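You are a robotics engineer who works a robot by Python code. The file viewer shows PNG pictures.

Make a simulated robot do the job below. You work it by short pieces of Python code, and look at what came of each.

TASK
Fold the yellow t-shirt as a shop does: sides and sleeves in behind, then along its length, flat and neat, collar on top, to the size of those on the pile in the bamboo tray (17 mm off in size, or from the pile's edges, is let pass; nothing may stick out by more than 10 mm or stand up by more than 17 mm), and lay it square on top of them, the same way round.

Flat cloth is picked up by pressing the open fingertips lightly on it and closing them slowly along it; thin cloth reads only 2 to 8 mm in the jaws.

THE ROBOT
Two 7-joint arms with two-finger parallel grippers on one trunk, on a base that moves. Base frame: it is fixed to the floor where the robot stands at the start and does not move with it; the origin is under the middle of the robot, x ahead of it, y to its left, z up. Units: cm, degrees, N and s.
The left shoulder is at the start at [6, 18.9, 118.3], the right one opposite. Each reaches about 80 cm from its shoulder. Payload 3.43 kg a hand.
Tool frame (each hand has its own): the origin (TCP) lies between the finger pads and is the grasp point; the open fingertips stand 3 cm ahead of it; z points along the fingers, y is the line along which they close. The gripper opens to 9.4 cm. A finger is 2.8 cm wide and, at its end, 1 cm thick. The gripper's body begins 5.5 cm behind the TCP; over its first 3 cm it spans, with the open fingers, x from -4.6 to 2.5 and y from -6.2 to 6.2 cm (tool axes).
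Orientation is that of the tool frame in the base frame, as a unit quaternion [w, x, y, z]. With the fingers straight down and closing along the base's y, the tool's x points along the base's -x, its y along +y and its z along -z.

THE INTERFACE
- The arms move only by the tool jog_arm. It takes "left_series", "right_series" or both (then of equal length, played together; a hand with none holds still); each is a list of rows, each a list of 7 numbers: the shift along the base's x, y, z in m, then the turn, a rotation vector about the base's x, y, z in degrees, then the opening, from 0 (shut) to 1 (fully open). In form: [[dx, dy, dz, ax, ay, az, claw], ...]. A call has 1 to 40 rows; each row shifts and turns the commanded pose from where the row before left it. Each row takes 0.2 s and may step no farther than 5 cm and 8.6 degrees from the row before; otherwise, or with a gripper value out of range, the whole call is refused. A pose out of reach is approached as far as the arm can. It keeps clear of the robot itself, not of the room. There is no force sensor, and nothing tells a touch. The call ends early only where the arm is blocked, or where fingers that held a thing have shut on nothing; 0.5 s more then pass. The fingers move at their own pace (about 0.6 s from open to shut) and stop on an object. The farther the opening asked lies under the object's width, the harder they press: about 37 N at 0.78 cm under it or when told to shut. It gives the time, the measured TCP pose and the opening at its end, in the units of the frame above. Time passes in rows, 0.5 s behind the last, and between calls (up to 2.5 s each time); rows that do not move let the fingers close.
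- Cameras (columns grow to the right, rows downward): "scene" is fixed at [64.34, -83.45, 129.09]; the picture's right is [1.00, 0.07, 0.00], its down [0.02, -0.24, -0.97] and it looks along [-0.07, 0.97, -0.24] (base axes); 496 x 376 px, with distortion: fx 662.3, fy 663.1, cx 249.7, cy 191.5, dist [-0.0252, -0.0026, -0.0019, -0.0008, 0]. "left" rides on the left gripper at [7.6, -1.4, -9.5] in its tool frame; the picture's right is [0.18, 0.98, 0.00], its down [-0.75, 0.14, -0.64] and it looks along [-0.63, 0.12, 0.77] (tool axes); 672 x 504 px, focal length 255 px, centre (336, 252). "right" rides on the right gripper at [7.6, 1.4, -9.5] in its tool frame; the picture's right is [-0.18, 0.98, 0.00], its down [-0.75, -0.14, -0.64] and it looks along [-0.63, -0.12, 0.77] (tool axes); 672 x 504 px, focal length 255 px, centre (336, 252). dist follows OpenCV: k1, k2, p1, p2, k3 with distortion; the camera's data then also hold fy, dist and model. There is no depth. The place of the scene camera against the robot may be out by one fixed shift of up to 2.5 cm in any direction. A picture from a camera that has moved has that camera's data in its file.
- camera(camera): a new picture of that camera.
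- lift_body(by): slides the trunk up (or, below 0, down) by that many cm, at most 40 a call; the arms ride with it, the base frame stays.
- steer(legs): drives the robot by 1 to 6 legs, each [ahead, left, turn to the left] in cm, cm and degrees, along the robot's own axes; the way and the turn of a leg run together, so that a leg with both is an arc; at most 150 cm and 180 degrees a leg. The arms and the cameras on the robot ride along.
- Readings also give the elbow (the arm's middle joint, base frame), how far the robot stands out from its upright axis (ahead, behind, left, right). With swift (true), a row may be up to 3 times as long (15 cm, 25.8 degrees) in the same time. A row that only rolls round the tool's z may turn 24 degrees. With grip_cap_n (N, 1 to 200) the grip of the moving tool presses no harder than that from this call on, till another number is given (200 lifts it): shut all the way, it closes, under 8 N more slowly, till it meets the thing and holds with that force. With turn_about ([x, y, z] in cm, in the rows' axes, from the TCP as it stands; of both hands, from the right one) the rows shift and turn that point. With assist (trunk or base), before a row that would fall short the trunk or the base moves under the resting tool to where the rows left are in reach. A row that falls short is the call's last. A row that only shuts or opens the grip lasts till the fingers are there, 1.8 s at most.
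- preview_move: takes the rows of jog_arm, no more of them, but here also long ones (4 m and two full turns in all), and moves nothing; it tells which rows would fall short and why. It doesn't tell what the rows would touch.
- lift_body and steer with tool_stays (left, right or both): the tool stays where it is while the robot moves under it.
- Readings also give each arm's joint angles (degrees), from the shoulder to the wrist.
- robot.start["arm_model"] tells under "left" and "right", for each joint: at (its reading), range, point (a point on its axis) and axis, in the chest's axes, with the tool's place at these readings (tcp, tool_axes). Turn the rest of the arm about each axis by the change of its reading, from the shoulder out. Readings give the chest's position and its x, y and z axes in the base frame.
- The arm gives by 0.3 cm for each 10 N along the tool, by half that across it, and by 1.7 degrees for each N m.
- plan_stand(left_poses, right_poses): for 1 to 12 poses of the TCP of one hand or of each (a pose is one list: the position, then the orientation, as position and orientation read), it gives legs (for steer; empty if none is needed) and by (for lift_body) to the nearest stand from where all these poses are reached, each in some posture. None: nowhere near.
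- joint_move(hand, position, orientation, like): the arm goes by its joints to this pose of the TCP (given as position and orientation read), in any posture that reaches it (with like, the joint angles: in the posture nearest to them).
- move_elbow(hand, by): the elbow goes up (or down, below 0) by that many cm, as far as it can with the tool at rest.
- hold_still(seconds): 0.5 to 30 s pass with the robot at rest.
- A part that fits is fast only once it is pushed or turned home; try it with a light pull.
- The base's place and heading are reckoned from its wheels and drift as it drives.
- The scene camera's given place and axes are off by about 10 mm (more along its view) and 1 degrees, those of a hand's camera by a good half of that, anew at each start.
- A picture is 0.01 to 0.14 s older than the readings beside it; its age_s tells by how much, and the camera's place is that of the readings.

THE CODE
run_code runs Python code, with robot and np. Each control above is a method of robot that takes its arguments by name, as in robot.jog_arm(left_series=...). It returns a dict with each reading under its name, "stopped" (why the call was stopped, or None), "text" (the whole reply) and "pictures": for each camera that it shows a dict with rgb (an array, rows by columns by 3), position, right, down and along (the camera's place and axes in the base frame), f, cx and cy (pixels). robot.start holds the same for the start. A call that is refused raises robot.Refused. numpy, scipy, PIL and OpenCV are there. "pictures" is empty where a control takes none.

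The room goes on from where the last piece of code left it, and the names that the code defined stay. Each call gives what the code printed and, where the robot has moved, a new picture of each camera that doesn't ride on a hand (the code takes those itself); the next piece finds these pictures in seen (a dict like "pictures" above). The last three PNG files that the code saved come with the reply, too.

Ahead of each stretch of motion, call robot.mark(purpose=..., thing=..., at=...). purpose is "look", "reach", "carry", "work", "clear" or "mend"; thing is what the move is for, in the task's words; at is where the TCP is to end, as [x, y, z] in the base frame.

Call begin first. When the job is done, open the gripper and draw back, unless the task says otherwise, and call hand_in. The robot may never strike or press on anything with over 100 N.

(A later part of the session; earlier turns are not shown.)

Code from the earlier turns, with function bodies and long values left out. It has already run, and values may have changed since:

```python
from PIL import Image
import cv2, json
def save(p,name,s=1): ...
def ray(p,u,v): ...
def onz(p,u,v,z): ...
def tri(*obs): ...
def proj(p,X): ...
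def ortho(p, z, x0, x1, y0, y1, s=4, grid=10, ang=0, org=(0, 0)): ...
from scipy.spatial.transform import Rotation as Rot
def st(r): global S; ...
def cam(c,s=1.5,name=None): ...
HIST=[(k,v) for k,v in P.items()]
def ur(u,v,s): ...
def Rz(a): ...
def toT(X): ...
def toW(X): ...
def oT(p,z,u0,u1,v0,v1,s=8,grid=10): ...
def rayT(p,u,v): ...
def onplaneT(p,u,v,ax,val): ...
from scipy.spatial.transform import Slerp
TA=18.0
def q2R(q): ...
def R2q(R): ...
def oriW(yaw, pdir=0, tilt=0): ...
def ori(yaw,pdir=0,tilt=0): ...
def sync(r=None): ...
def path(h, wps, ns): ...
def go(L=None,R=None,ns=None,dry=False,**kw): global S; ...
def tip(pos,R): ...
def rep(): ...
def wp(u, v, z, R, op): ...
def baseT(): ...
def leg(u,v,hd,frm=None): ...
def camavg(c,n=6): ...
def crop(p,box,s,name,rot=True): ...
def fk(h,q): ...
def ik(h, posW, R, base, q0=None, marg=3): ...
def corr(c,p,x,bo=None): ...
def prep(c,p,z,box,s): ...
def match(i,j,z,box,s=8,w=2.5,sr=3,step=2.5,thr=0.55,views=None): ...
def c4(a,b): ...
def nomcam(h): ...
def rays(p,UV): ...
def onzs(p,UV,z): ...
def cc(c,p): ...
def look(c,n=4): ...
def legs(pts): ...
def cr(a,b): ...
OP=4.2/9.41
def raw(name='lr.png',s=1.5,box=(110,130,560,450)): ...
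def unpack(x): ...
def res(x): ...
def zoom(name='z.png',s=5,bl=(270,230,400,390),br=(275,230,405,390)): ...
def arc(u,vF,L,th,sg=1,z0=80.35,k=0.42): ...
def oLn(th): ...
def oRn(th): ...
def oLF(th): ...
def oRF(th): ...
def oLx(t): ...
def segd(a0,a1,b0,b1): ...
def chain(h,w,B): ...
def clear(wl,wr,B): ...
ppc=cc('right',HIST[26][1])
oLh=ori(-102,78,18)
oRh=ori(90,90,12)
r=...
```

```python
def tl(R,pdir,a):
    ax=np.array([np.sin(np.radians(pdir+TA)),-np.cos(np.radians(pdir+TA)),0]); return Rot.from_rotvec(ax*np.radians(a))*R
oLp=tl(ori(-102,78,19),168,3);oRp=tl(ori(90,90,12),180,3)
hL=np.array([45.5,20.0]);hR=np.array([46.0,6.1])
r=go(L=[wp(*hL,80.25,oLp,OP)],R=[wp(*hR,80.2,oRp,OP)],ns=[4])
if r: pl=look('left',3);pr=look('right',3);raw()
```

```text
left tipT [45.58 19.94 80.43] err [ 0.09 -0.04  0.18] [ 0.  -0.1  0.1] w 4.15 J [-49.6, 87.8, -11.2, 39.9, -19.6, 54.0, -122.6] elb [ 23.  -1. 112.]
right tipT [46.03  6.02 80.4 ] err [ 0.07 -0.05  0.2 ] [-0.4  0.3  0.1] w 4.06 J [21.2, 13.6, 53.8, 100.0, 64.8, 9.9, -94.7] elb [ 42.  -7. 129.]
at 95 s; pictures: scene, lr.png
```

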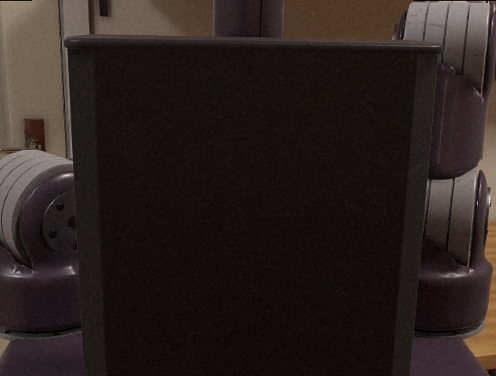

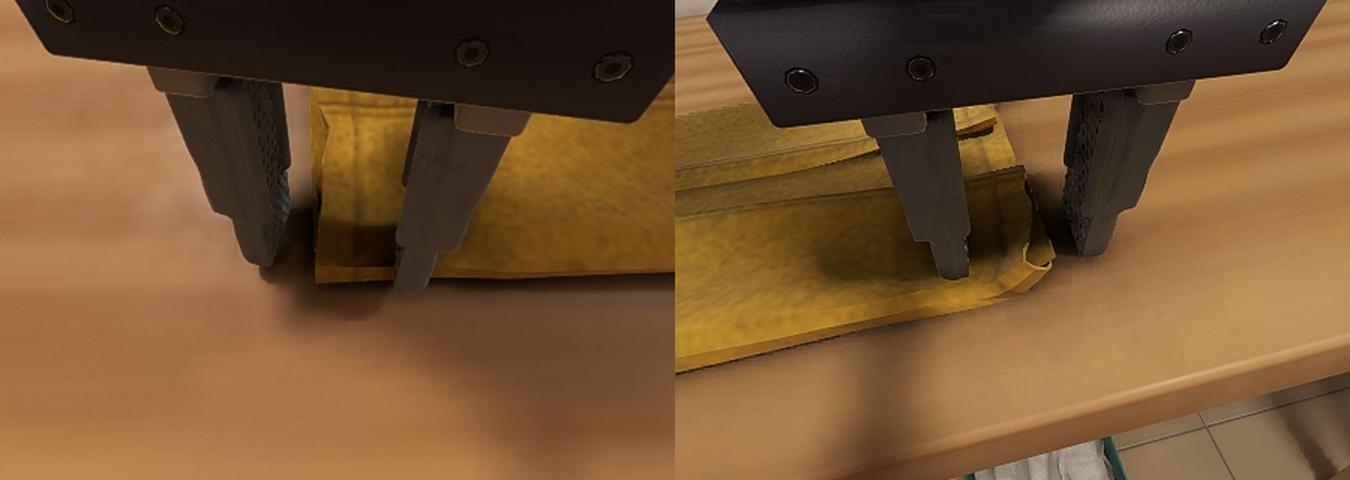

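```python
robot.mark(purpose='work',thing='hem of the yellow t-shirt, length fold',at=list(toW([8,19.5,85.5]).round(1)))
hL2=hL+[0.0,0.3]
r=go(L=[wp(*(hL+[0,0.2]),80.2,oLp,1.6/9.41),wp(*hL2,80.2,oLp,0),wp(*hL2,80.2,oLp,0)],R=[wp(*hR,80.15,oRp,1.6/9.41),wp(*hR,80.15,oRp,0),wp(*hR,80.15,oRp,0)],ns=[6,1,1])
if r: pl=look('left',4);pr=look('right',4);zoom(s=4,bl=(255,215,425,385),br=(250,215,420,385))
```

```text
left tipT [45.59 20.12 80.49] err [ 0.16 -0.14  0.29] [-0.1  0.3  0.1] w 0.7 J [-49.5, 89.3, -11.8, 37.3, -19.4, 55.9, -123.4] elb [ 23.  -1. 111.]
right tipT [46.06  6.   80.45] err [ 0.12 -0.08  0.3 ] [-0.   0.6  0.1] w 0.67 J [21.5, 12.8, 54.8, 99.4, 65.0, 10.3, -95.1] elb [ 42.  -7. 129.]
at 98 s; pictures: scene, z.png
```

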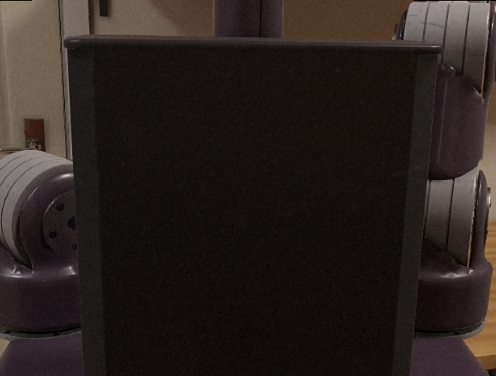

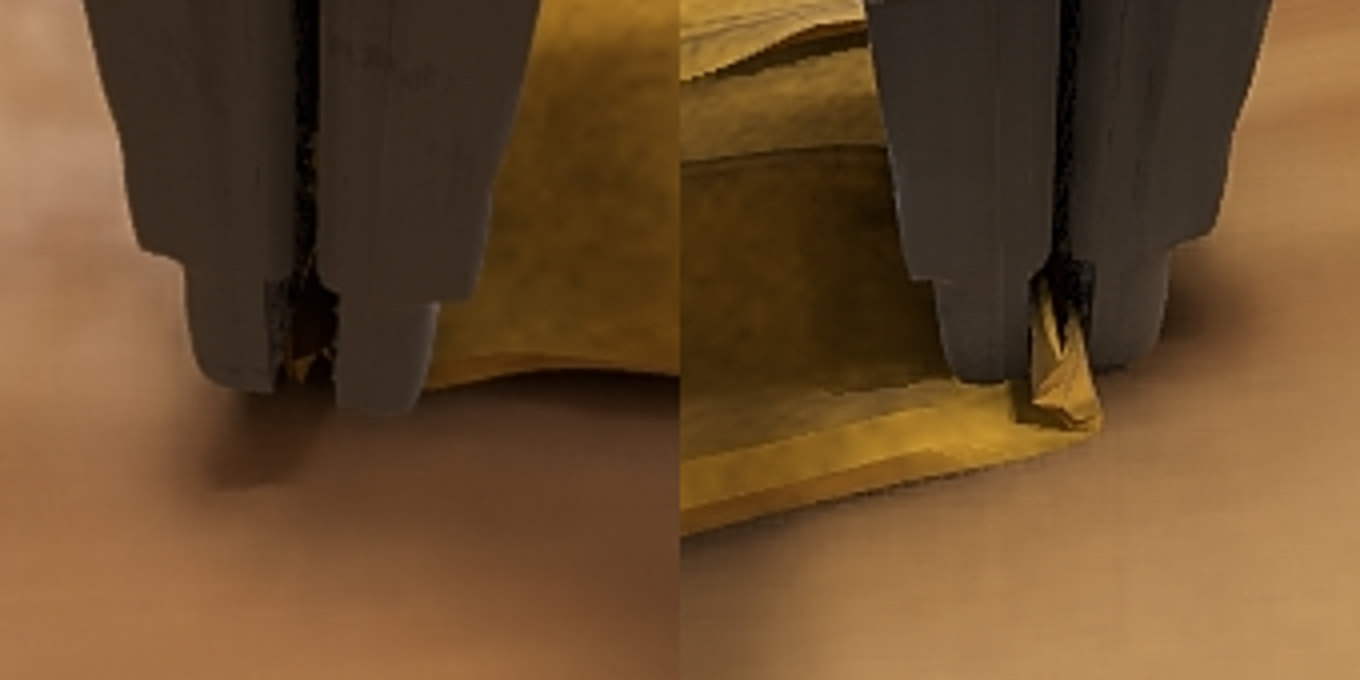

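```python
uF=26.8
def arcu(v,L,th,z0=80.7,k=0.5,sl=0.5):
    r=L-k*np.radians(th)-sl*np.sin(np.radians(th)); return (uF+r*np.cos(np.radians(th)),v,z0+r*np.sin(np.radians(th)))
oLe=tl(ori(-90,90,4),0,20);oRe=tl(ori(90,90,8),0,12)
def mix(A,B_,s): return Slerp([0,1],Rot.concatenate([A,B_]))(float(np.clip(s,0,1)))
def WLs(ts): return [wp(*arcu(20.1,45.5-uF,t),mix(oLp,oLe,(t-15)/140),0) for t in ts]
def WRs(ts): return [wp(*arcu(6.05,46.0-uF,t),mix(oRp,oRe,(t-15)/140),0) for t in ts]
ts=[8,22,40,60,80,100,120,140,158,170]
print([toT(tip(*w[:2])).round(1).tolist() for w in WLs(ts)])
go(L=WLs(ts),R=WRs(ts),ns=[3]*10,dry=True)
r=go(L=WLs(ts[:3]),R=WRs(ts[:3]),ns=[3,3,3])
if r: pl=look('left',3);pr=look('right',3);raw(box=(0,130,672,504),s=1.1)
```

```text
[[45.2, 20.1, 83.3], [43.8, 20.1, 87.6], [40.6, 20.1, 92.3], [35.7, 20.1, 96.1], [29.8, 20.1, 97.9], [23.8, 20.1, 97.8], [18.2, 20.1, 95.6], [13.7, 20.1, 91.7], [10.9, 20.1, 87.1], [9.9, 20.1, 83.7]]
preview: left hand would fall short: row 24, 25, 26, 27, 29 (row 24: joint 2, 3, 7 at its end (1 is at the shoulder); short by 0.8 cm and 1.0 degrees; another posture of the arm reaches the last pose; with assist the robot looks for a place from which the rows are in reach)
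left tipT [40.65 20.01 92.31] err [ 0.06 -0.06  0.03] [-0.2 -0.1  0.2] w 0.34 J [-45.1, 59.7, -7.8, 68.8, -14.4, 47.3, -126.4] elb [ 18.  -1. 126.]
right tipT [41.02  5.96 92.64] err [ 0.07 -0.07  0.03] [-0.1  0.2  0.1] w 0.36 J [9.6, 16.7, 3.3, 138.3, 20.4, 11.9, -39.1] elb [ 37. -11. 140.]
at 101 s; pictures: scene, lr.png
```

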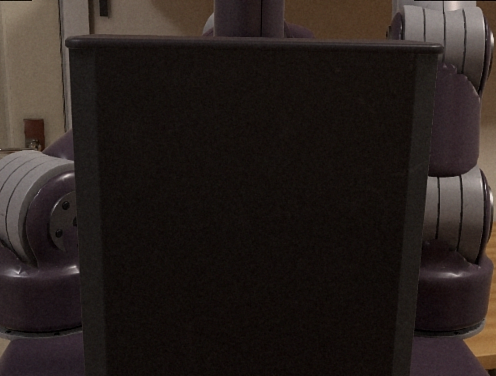

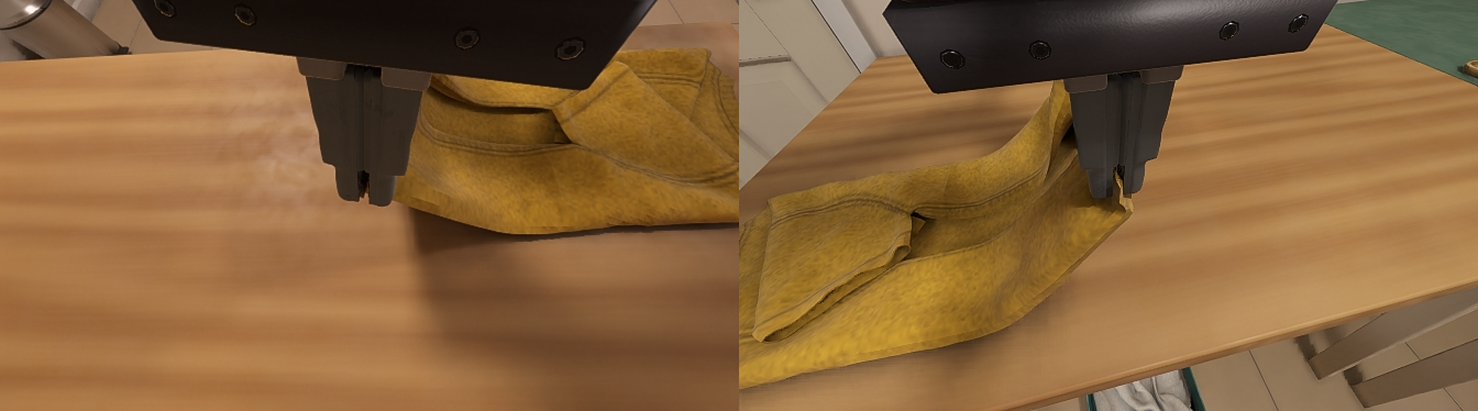

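```python
zoom(s=3.2,bl=(280,190,500,410),br=(220,190,440,410))
for pd,a,yw in((-20,16,-86),(-35,18,-84),(-40,14,-84),(-50,14,-80)):
    oLe=tl(ori(yw),pd,a);print(pd,a,yw)
    go(L=WLs(ts[3:])+[wp(6.5,20.1,82,oLe,0)],R=WRs(ts[3:])+[wp(6.5,6.05,82,oRe,0)],ns=[3]*8,dry=True)
```

```text
-20 16 -86
preview: left hand would fall short: row 20, 23, 24 (row 20: joint 6, 7 at its end (1 is at the shoulder); short by 1.3 cm and 1.0 degrees; another posture of the arm reaches the last pose; with assist the robot looks for a place from which the rows are in reach)
right hand would fall short: row 24 (row 24: the arm would meet the other arm; short by 1.3 cm and 0.0 degrees; the last pose is in reach with the trunk moved by 20.0 cm; with assist the robot looks for a place from which the rows are in reach)
-35 18 -84
preview: left hand would fall short: row 21, 23 (row 21: joint 6, 7 at its end (1 is at the shoulder); short by 1.1 cm and 1.0 degrees; another posture of the arm reaches the last pose; with assist the robot looks for a place from which the rows are in reach)
-40 14 -84
preview: left hand would fall short: row 23, 24 (row 23: the arm would meet the other arm; short by 0.6 cm and 0.0 degrees; another posture of the arm reaches the last pose; with assist the robot looks for a place from which the rows are in reach)
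-50 14 -80
preview: every row is in reach
at 101 s; pictures: scene, z.png
```

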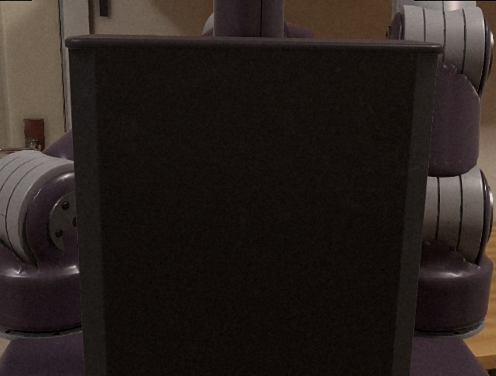

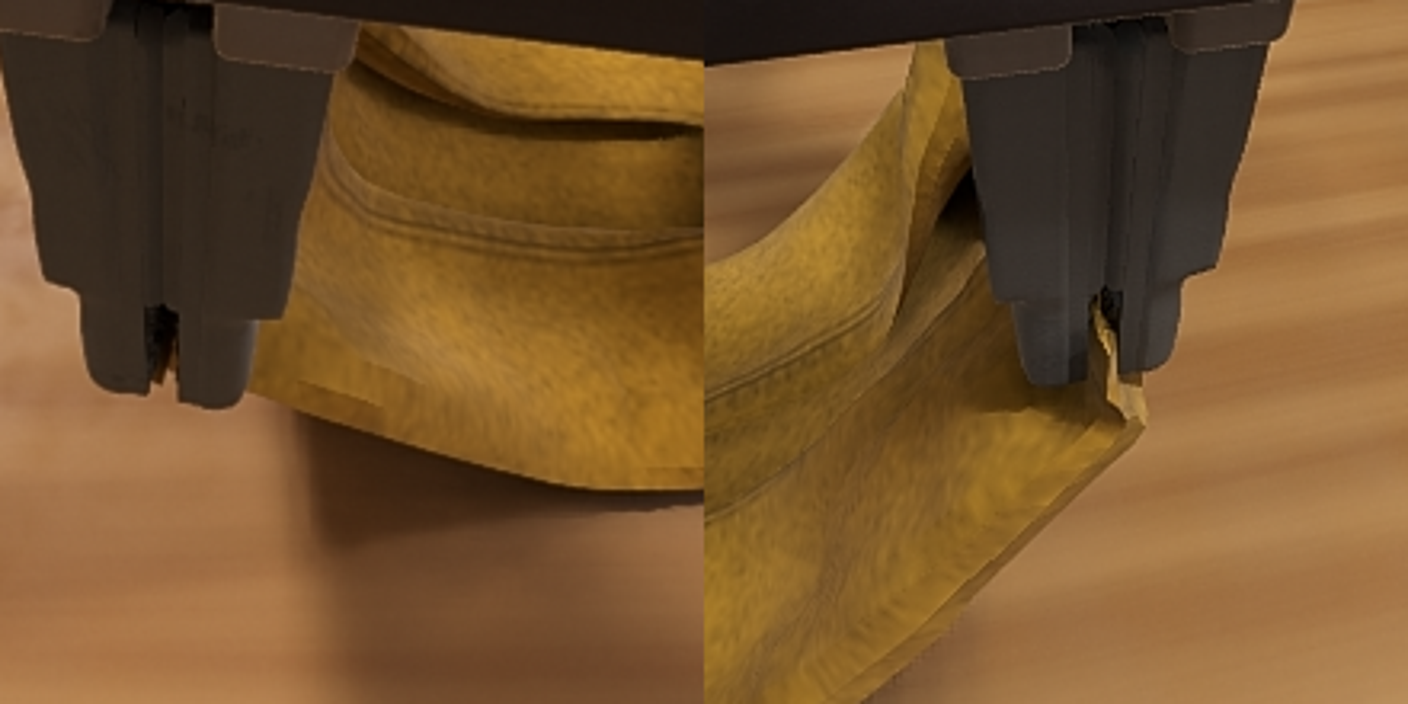

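```python
uF=26.3
oLe=tl(ori(-80),-50,14);oRe=tl(ori(90,90,11),0,8)
ts2=[60,80,100,120,140,158]
go(L=WLs(ts2)+[wp(6,20.1,82,oLe,0)],R=WRs(ts2)+[wp(6,6.05,82,oRe,0)],ns=[3]*7,dry=True)
r=go(L=WLs(ts2),R=WRs(ts2),ns=[3]*6)
if r:
    pl=look('left',3);pr=look('right',3);raw(box=(0,130,672,504),s=1.1)
    a=oT(pl,80.5,-2,32,-2,28,22,2);b=oT(pr,80.5,-2,32,-2,28,22,2)
    Image.fromarray(np.hstack([a,b])).save('o2.png')
```

```text
preview: every row is in reach
left tipT [ 9.92 20.05 87.34] err [-0.01 -0.06  0.03] [ 0.1  0.1 -0.1] w 0.34 J [-5.3, 47.1, -4.3, 103.2, 16.8, 43.1, -168.1] elb [  2.   7. 131.]
right tipT [ 9.56  6.06 87.51] err [0.07 0.05 0.02] [-0.3  0.1 -0.1] w 0.36 J [-55.6, 28.6, 16.6, 109.3, -30.6, 26.6, 72.7] elb [ 17.  -9. 133.]
at 106 s; pictures: scene, lr.png, o2.png
```

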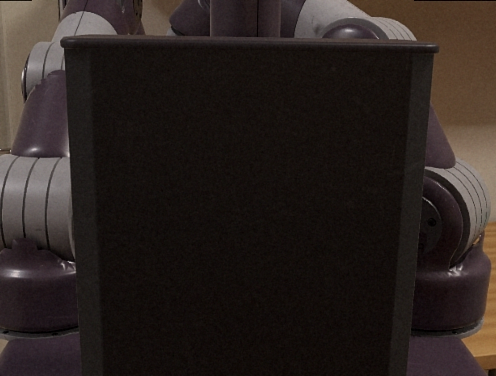

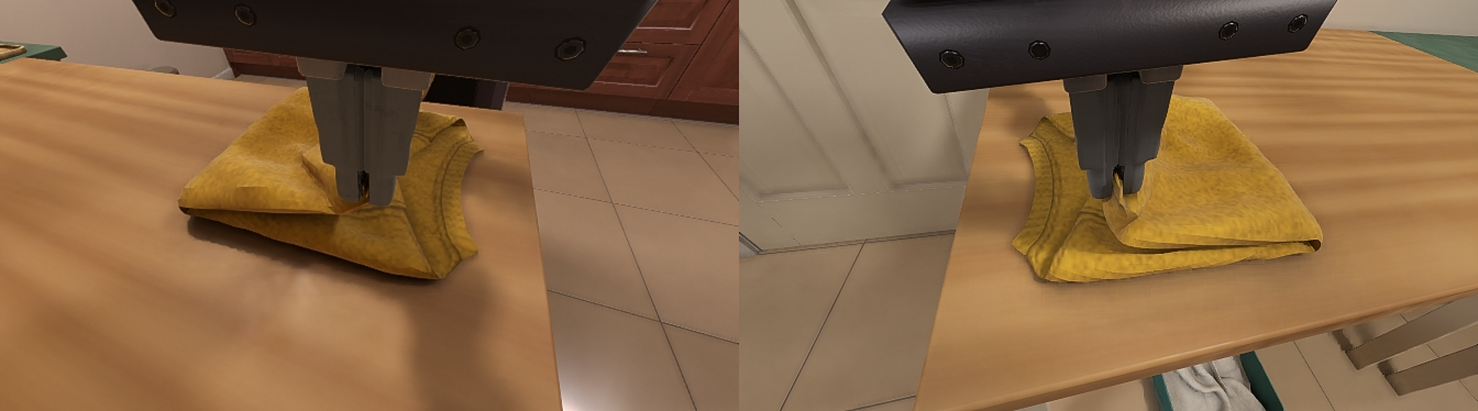

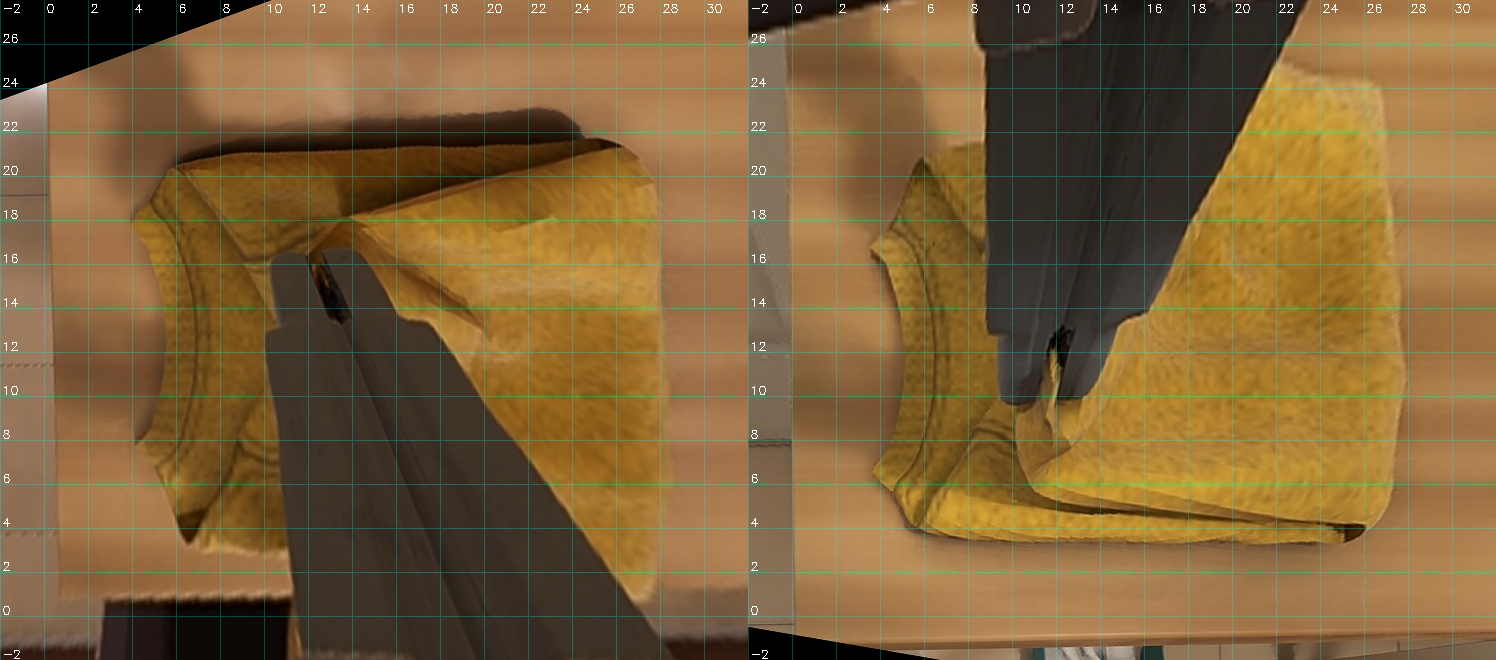

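```python
r=go(L=[wp(8.6,20.1,84.6,oLe,0),wp(7.9,20.1,82.0,oLe,0)],R=[wp(8.3,6.0,84.6,oRe,0),wp(7.6,6.0,82.0,oRe,0)],ns=[3,3])
if r:
    pl=look('left',3);pr=look('right',3);raw(box=(0,130,672,504),s=1.1)
    a=oT(pl,80.9,-2,32,-2,28,22,2);b=oT(pr,80.9,-2,32,-2,28,22,2)
    Image.fromarray(np.hstack([a,b])).save('o2.png');zoom(s=4,bl=(255,225,425,395),br=(250,225,420,395))
```

```text
left tipT [ 7.86 20.11 82.11] err [-0.04 -0.    0.11] [ 0.1  0.1 -0.1] w 0.34 J [-2.7, 52.5, -1.1, 101.6, 18.5, 36.9, -173.4] elb [  1.   9. 128.]
right tipT [ 7.62  6.01 82.01] err [0.02 0.03 0.01] [-0.3  0.1 -0.1] w 0.36 J [-57.7, 36.8, 20.5, 102.2, -36.1, 22.9, 80.8] elb [ 14.  -7. 129.]
at 111 s; pictures: scene, lr.png, o2.png, z.png
```

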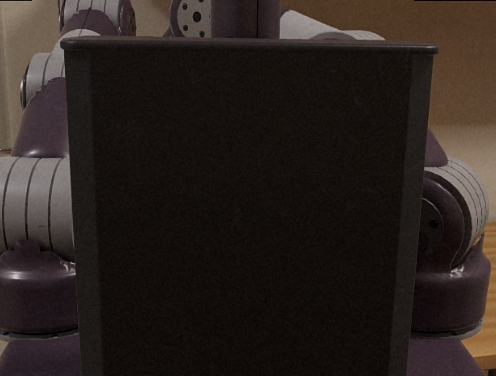

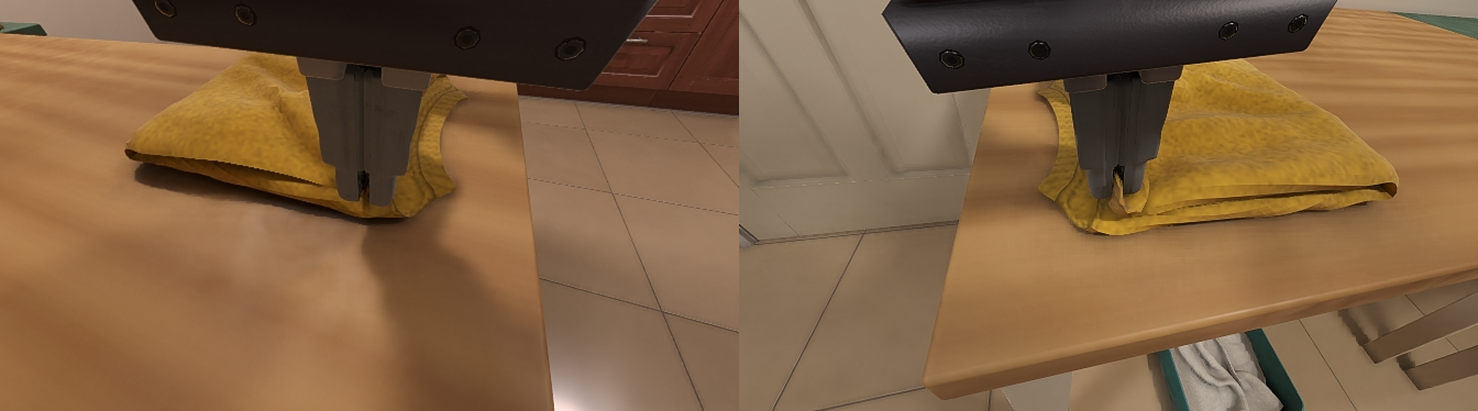

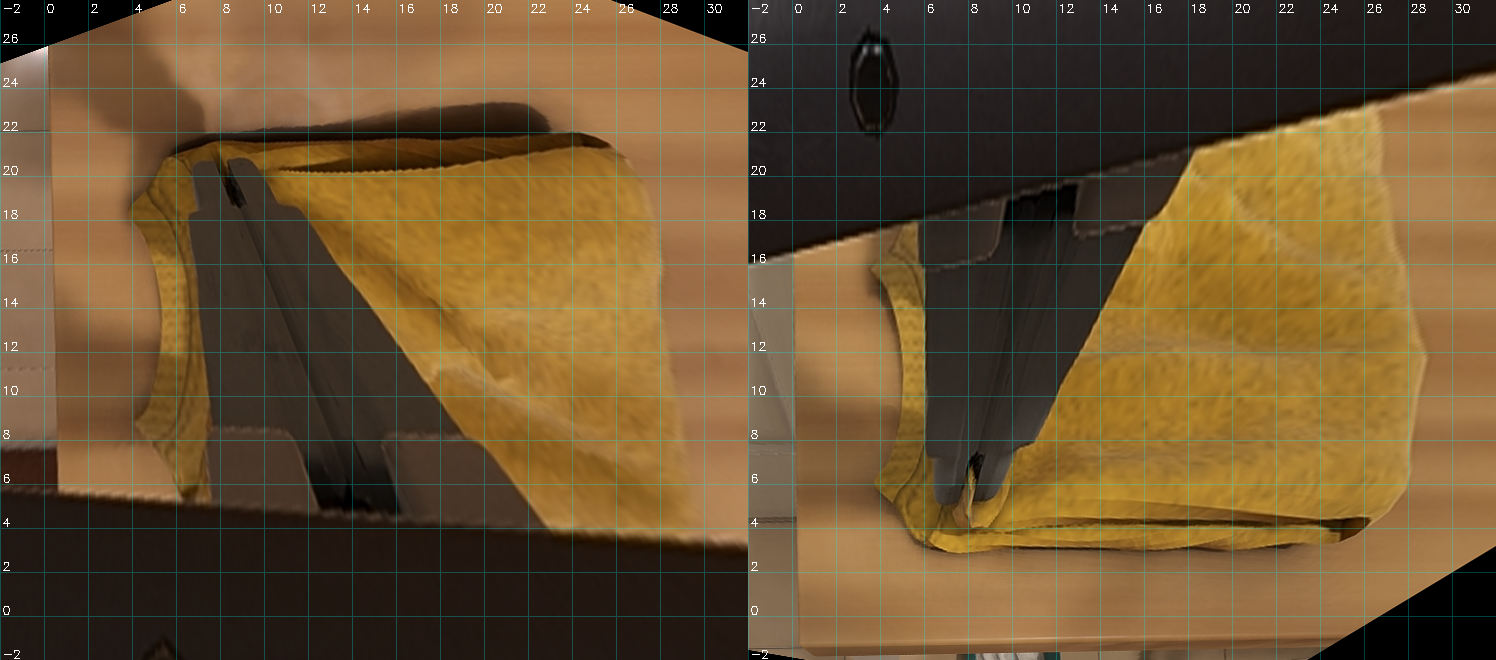

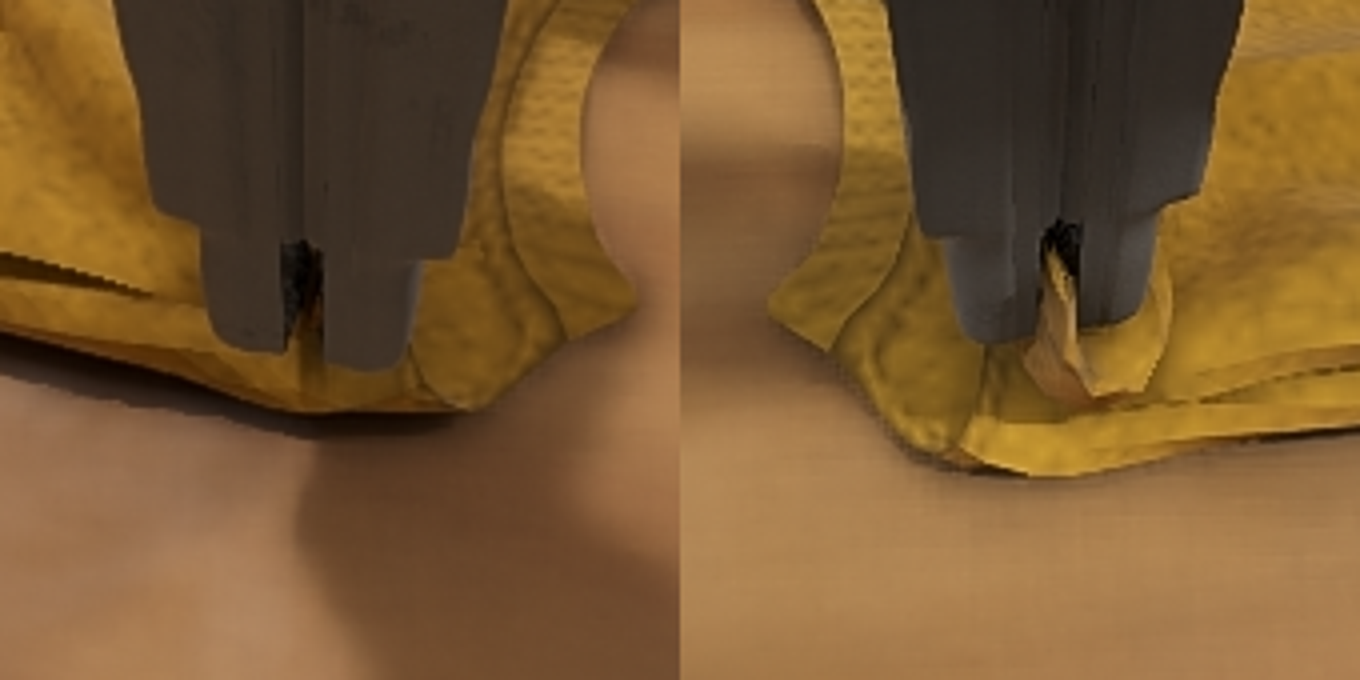

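```python
robot.mark(purpose='clear',thing='hem of the yellow t-shirt',at=list(toW([0,13,98]).round(1)))
r=go(L=[wp(7.8,20.1,82.3,tl(ori(-78),-50,14),2.6/9.41),wp(4.8,20.1,82.7,tl(ori(-72),-60,10),3.2/9.41),wp(2,20,89,ori(-50,-60,4),OP),wp(0,13,95,ori(0),5/9.41)],
     R=[wp(7.5,6.0,82.3,oRe,2.6/9.41),wp(4.6,5.8,82.7,ori(90,95,12),3.2/9.41),wp(11,4,90,ori(112,90,6),OP),wp(25,11,96,ori(160),5/9.41)],ns=[3,4,5,8])
if r:
    pl=look('left',4);pr=look('right',4);raw(box=(0,130,672,504),s=1.1)
    a=oT(pl,81.2,-2,32,-2,28,22,2);b=oT(pr,81.2,-2,32,-2,28,22,2)
    Image.fromarray(np.hstack([a,b])).save('o2.png')
```

```text
left tipT [ 0.07 13.03 95.09] err [0.05 0.05 0.09] [ 0.  -0.2  0.1] w 4.87 J [0.6, 12.9, 7.1, 125.1, 0.3, 34.8, -81.1] elb [ -3.  -5. 139.]
right tipT [25.11 10.98 96.04] err [0.11 0.02 0.04] [-0.1  0.  -0.1] w 4.85 J [-21.6, 24.4, -4.9, 120.0, 0.1, 40.5, -58.3] elb [ 29.  -9. 138.]
at 116 s; pictures: scene, lr.png, o2.png
```

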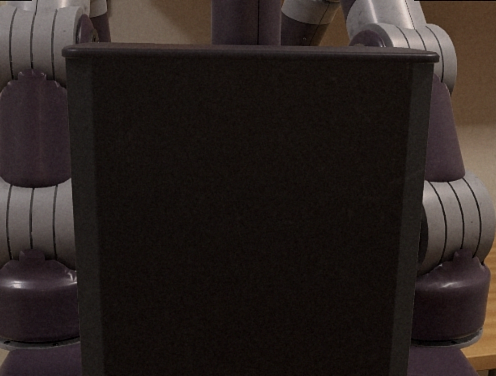

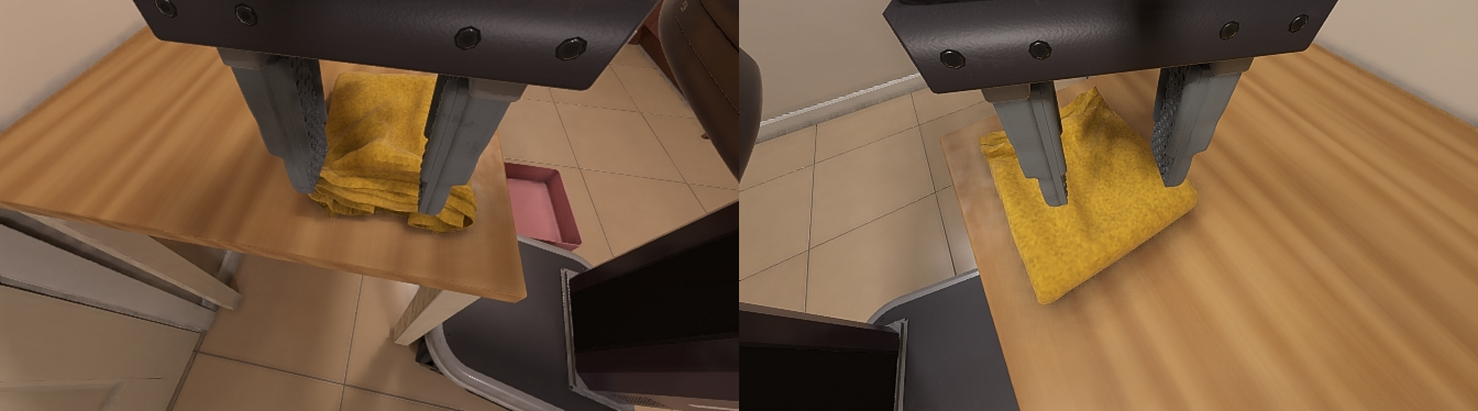

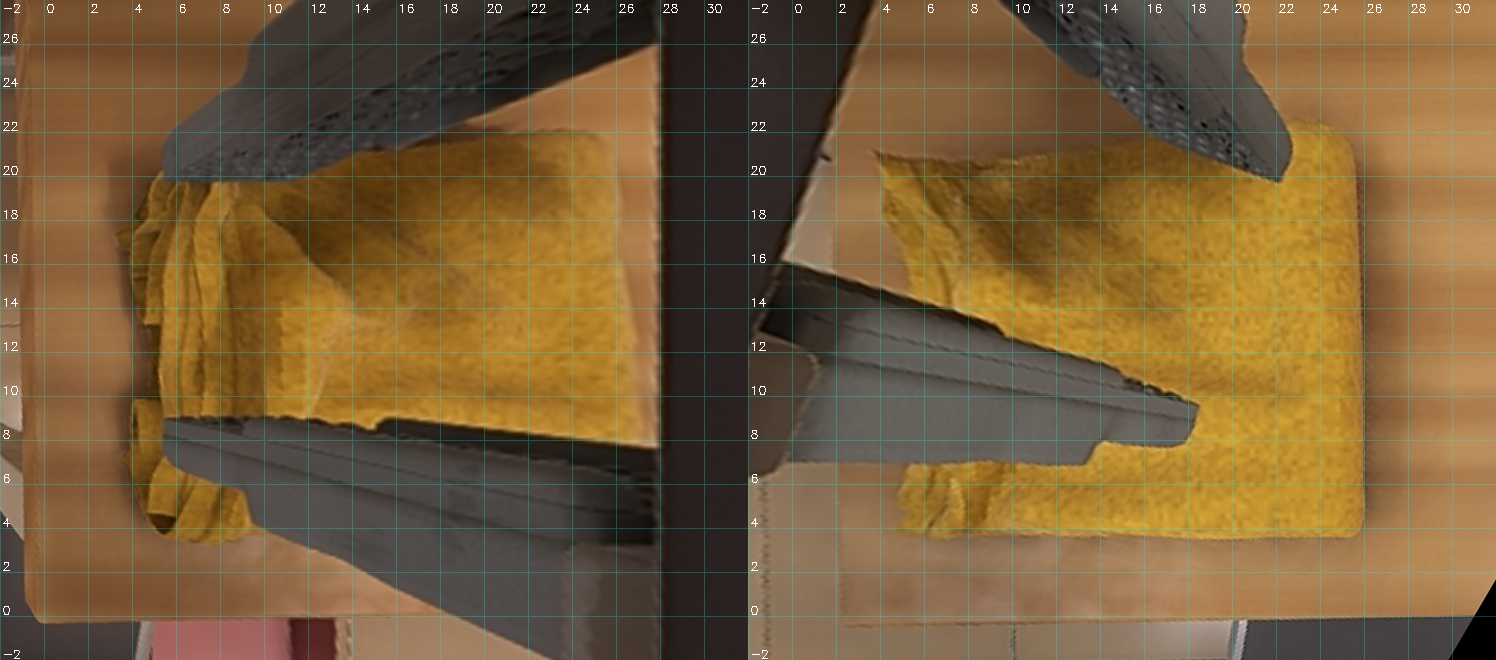

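```python
pl=look('left',8);pr=look('right',8)
def enh(p,box,s,name,g=1.5):
    im=Image.fromarray(p['rgb']).rotate(180).crop(box).resize((int((box[2]-box[0])*s),int((box[3]-box[1])*s)),Image.LANCZOS)
    a=np.asarray(im).astype(np.float32);b=cv2.GaussianBlur(a,(0,0),s*6);a=np.clip((b+(a-b)*g)*1.25,0,255);Image.fromarray(a.astype(np.uint8)).save(name)
enh(pl,(265,190,445,350),7,'z.png');enh(pr,(205,195,425,415),5,'z0.png')
```

```text
at 116 s; pictures: z.png, z0.png
```

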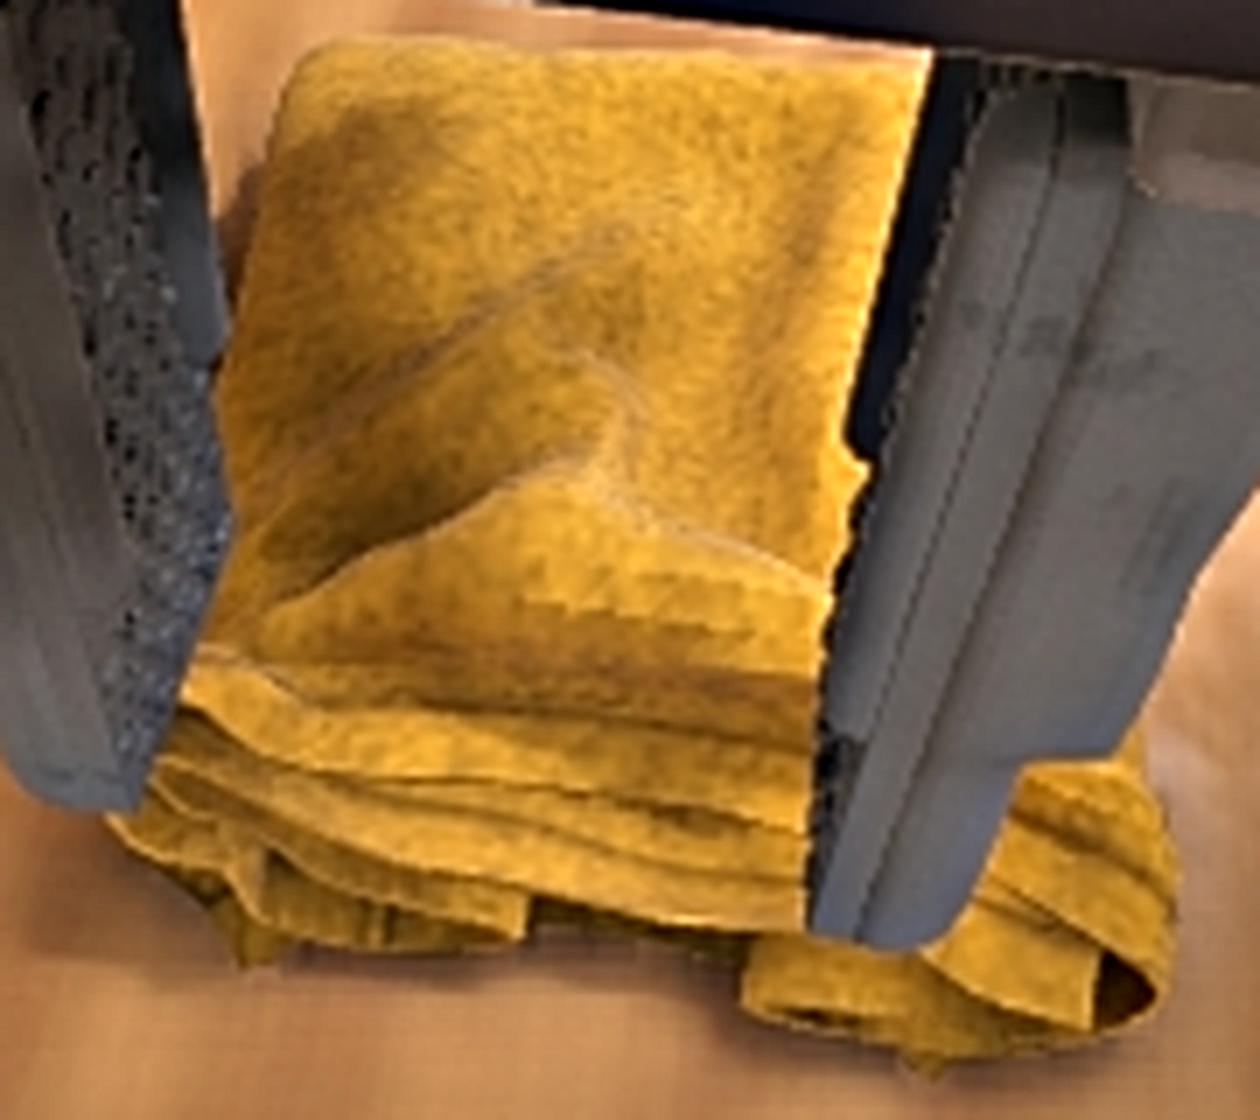

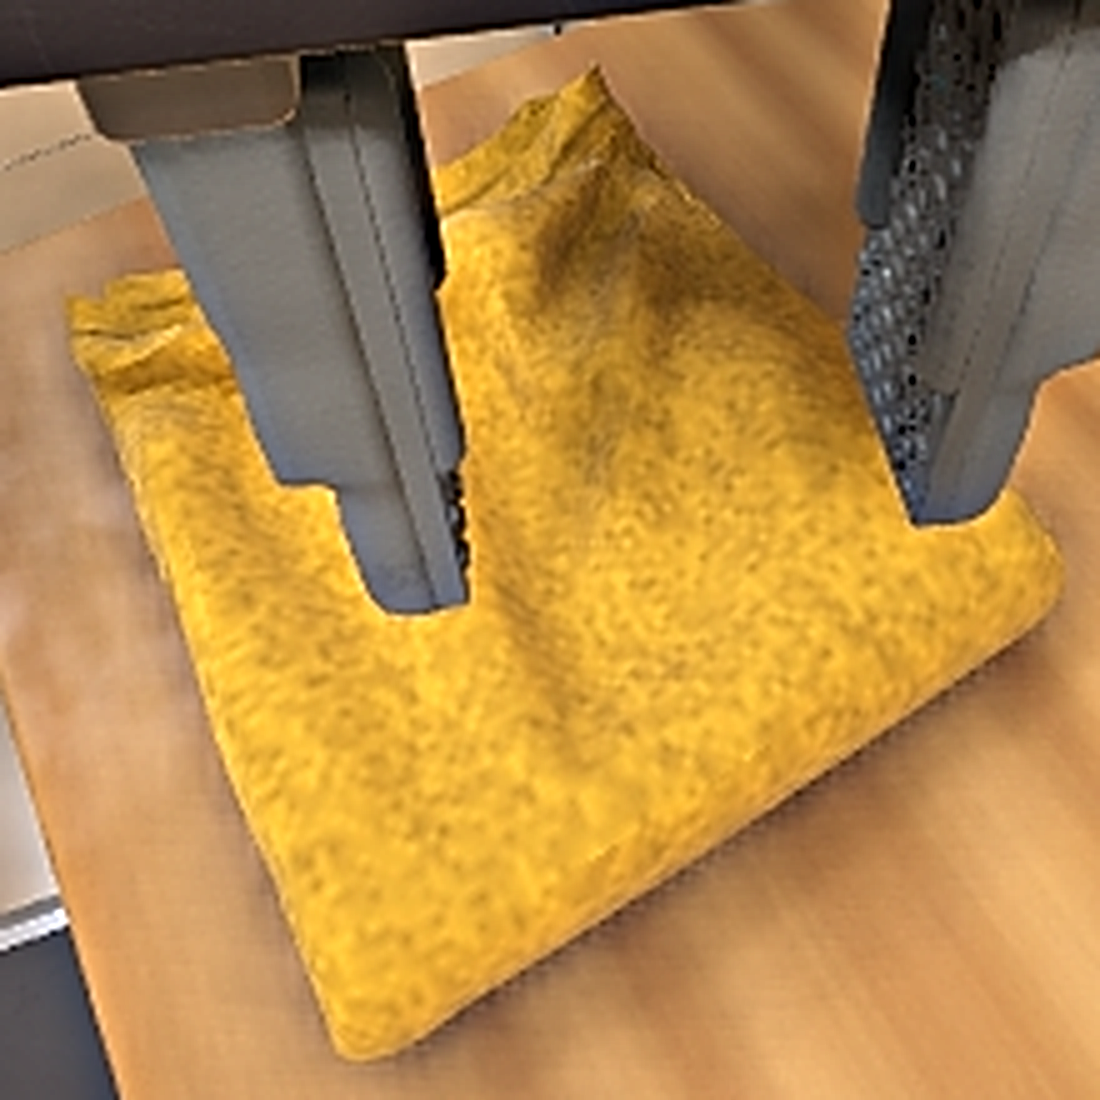

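```python
OS=5.6/9.41
for ll,lr in((0,0),(6,4),(10,7)):
  for ta,tb in((7,11),):
    oL1=tl(ori(90,90,ll),0,ta);oR1=tl(ori(270,90,lr),0,ta);oL2=tl(ori(90,90,ll),0,tb);oR2=tl(ori(270,90,lr),0,tb)
    print(ll,lr,clear(wp(5.9,5.4,80.3,oL2,0),wp(5.9,19.5,80.3,oR2,0),(12.8,-26.2,80.3,110.8)))
    go(L=[wp(-1,4,90,ori(55),OS),wp(5.9,5.4,84,oL1,OS),wp(5.9,5.4,80.3,oL1,OS),wp(5.9,5.4,80.3,oL2,0)],R=[wp(16,20,92,ori(220),OS),wp(5.9,19.5,84,oR1,OS),wp(5.9,19.5,80.3,oR1,OS),wp(5.9,19.5,80.3,oR2,0)],ns=[8,8,3,4],dry=True)
```

```text
0 0 (0.0, 0.0, array([ -6.,   3.,  64., 106.,  69.,  11., -53.]), array([ -46.,   73.,   -9.,   69.,  -11.,   54., -137.]), (np.float64(9.3), 3, 3))
preview: every row is in reach
6 4 (0.0, 0.0, array([ -7., -15.,  83., 100.,  70.,   9., -51.]), array([ -47.,   70.,   -8.,   74.,  -15.,   48., -133.]), (np.float64(11.0), 3, 3))
preview: every row is in reach
10 7 (0.0, 0.0, array([ -9., -17.,  85., 102., 110.,   8., -89.]), array([ -47.,   68.,   -7.,   77.,  -19.,   44., -129.]), (np.float64(11.4), 3, 2))
preview: every row is in reach
at 116 s; pictures: scene
```

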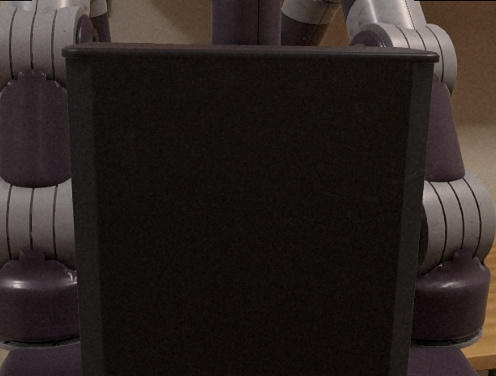

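```python
def oLs(t): return tl(ori(90,90,3),0,t)
def oRs(t): return tl(ori(270,90,2),0,t)
robot.mark(purpose='reach',thing='folded yellow t-shirt',at=list(toW([5.5,5.4,83.3]).round(1)))
r=go(L=[wp(0,5,90,ori(55),OS),wp(5.9,5.4,84,oLs(7),OS)],R=[wp(16,20,92,ori(220),OS),wp(5.9,19.5,84,oRs(7),OS)],ns=[8,8])
if r:
    pl=look('left',5);pr=look('right',5)
    enh(pl,(220,190,470,420),5,'z.png',1.2);enh(pr,(200,190,450,420),5,'z0.png',1.2)
    a=oT(pl,80.9,-2,18,-1,25,34,2);b=oT(pr,80.9,-2,18,-1,25,34,2)
    Image.fromarray(np.hstack([a,b])).save('o2.png')
```

```text
left tipT [ 5.91  5.39 84.09] err [ 0.01 -0.01  0.09] [ 0.1 -0.1  0. ] w 5.47 J [-10.6, -1.5, 53.7, 117.1, 46.5, 7.7, -25.3] elb [  0.  -4. 133.]
right tipT [ 5.9  19.43 84.06] err [ 0.01 -0.07  0.05] [-0.  -0.3 -0.2] w 5.47 J [-44.6, 64.0, -8.1, 77.4, -9.3, 49.7, -138.9] elb [ 16.   0. 124.]
at 120 s; pictures: scene, z.png, z0.png, o2.png
```

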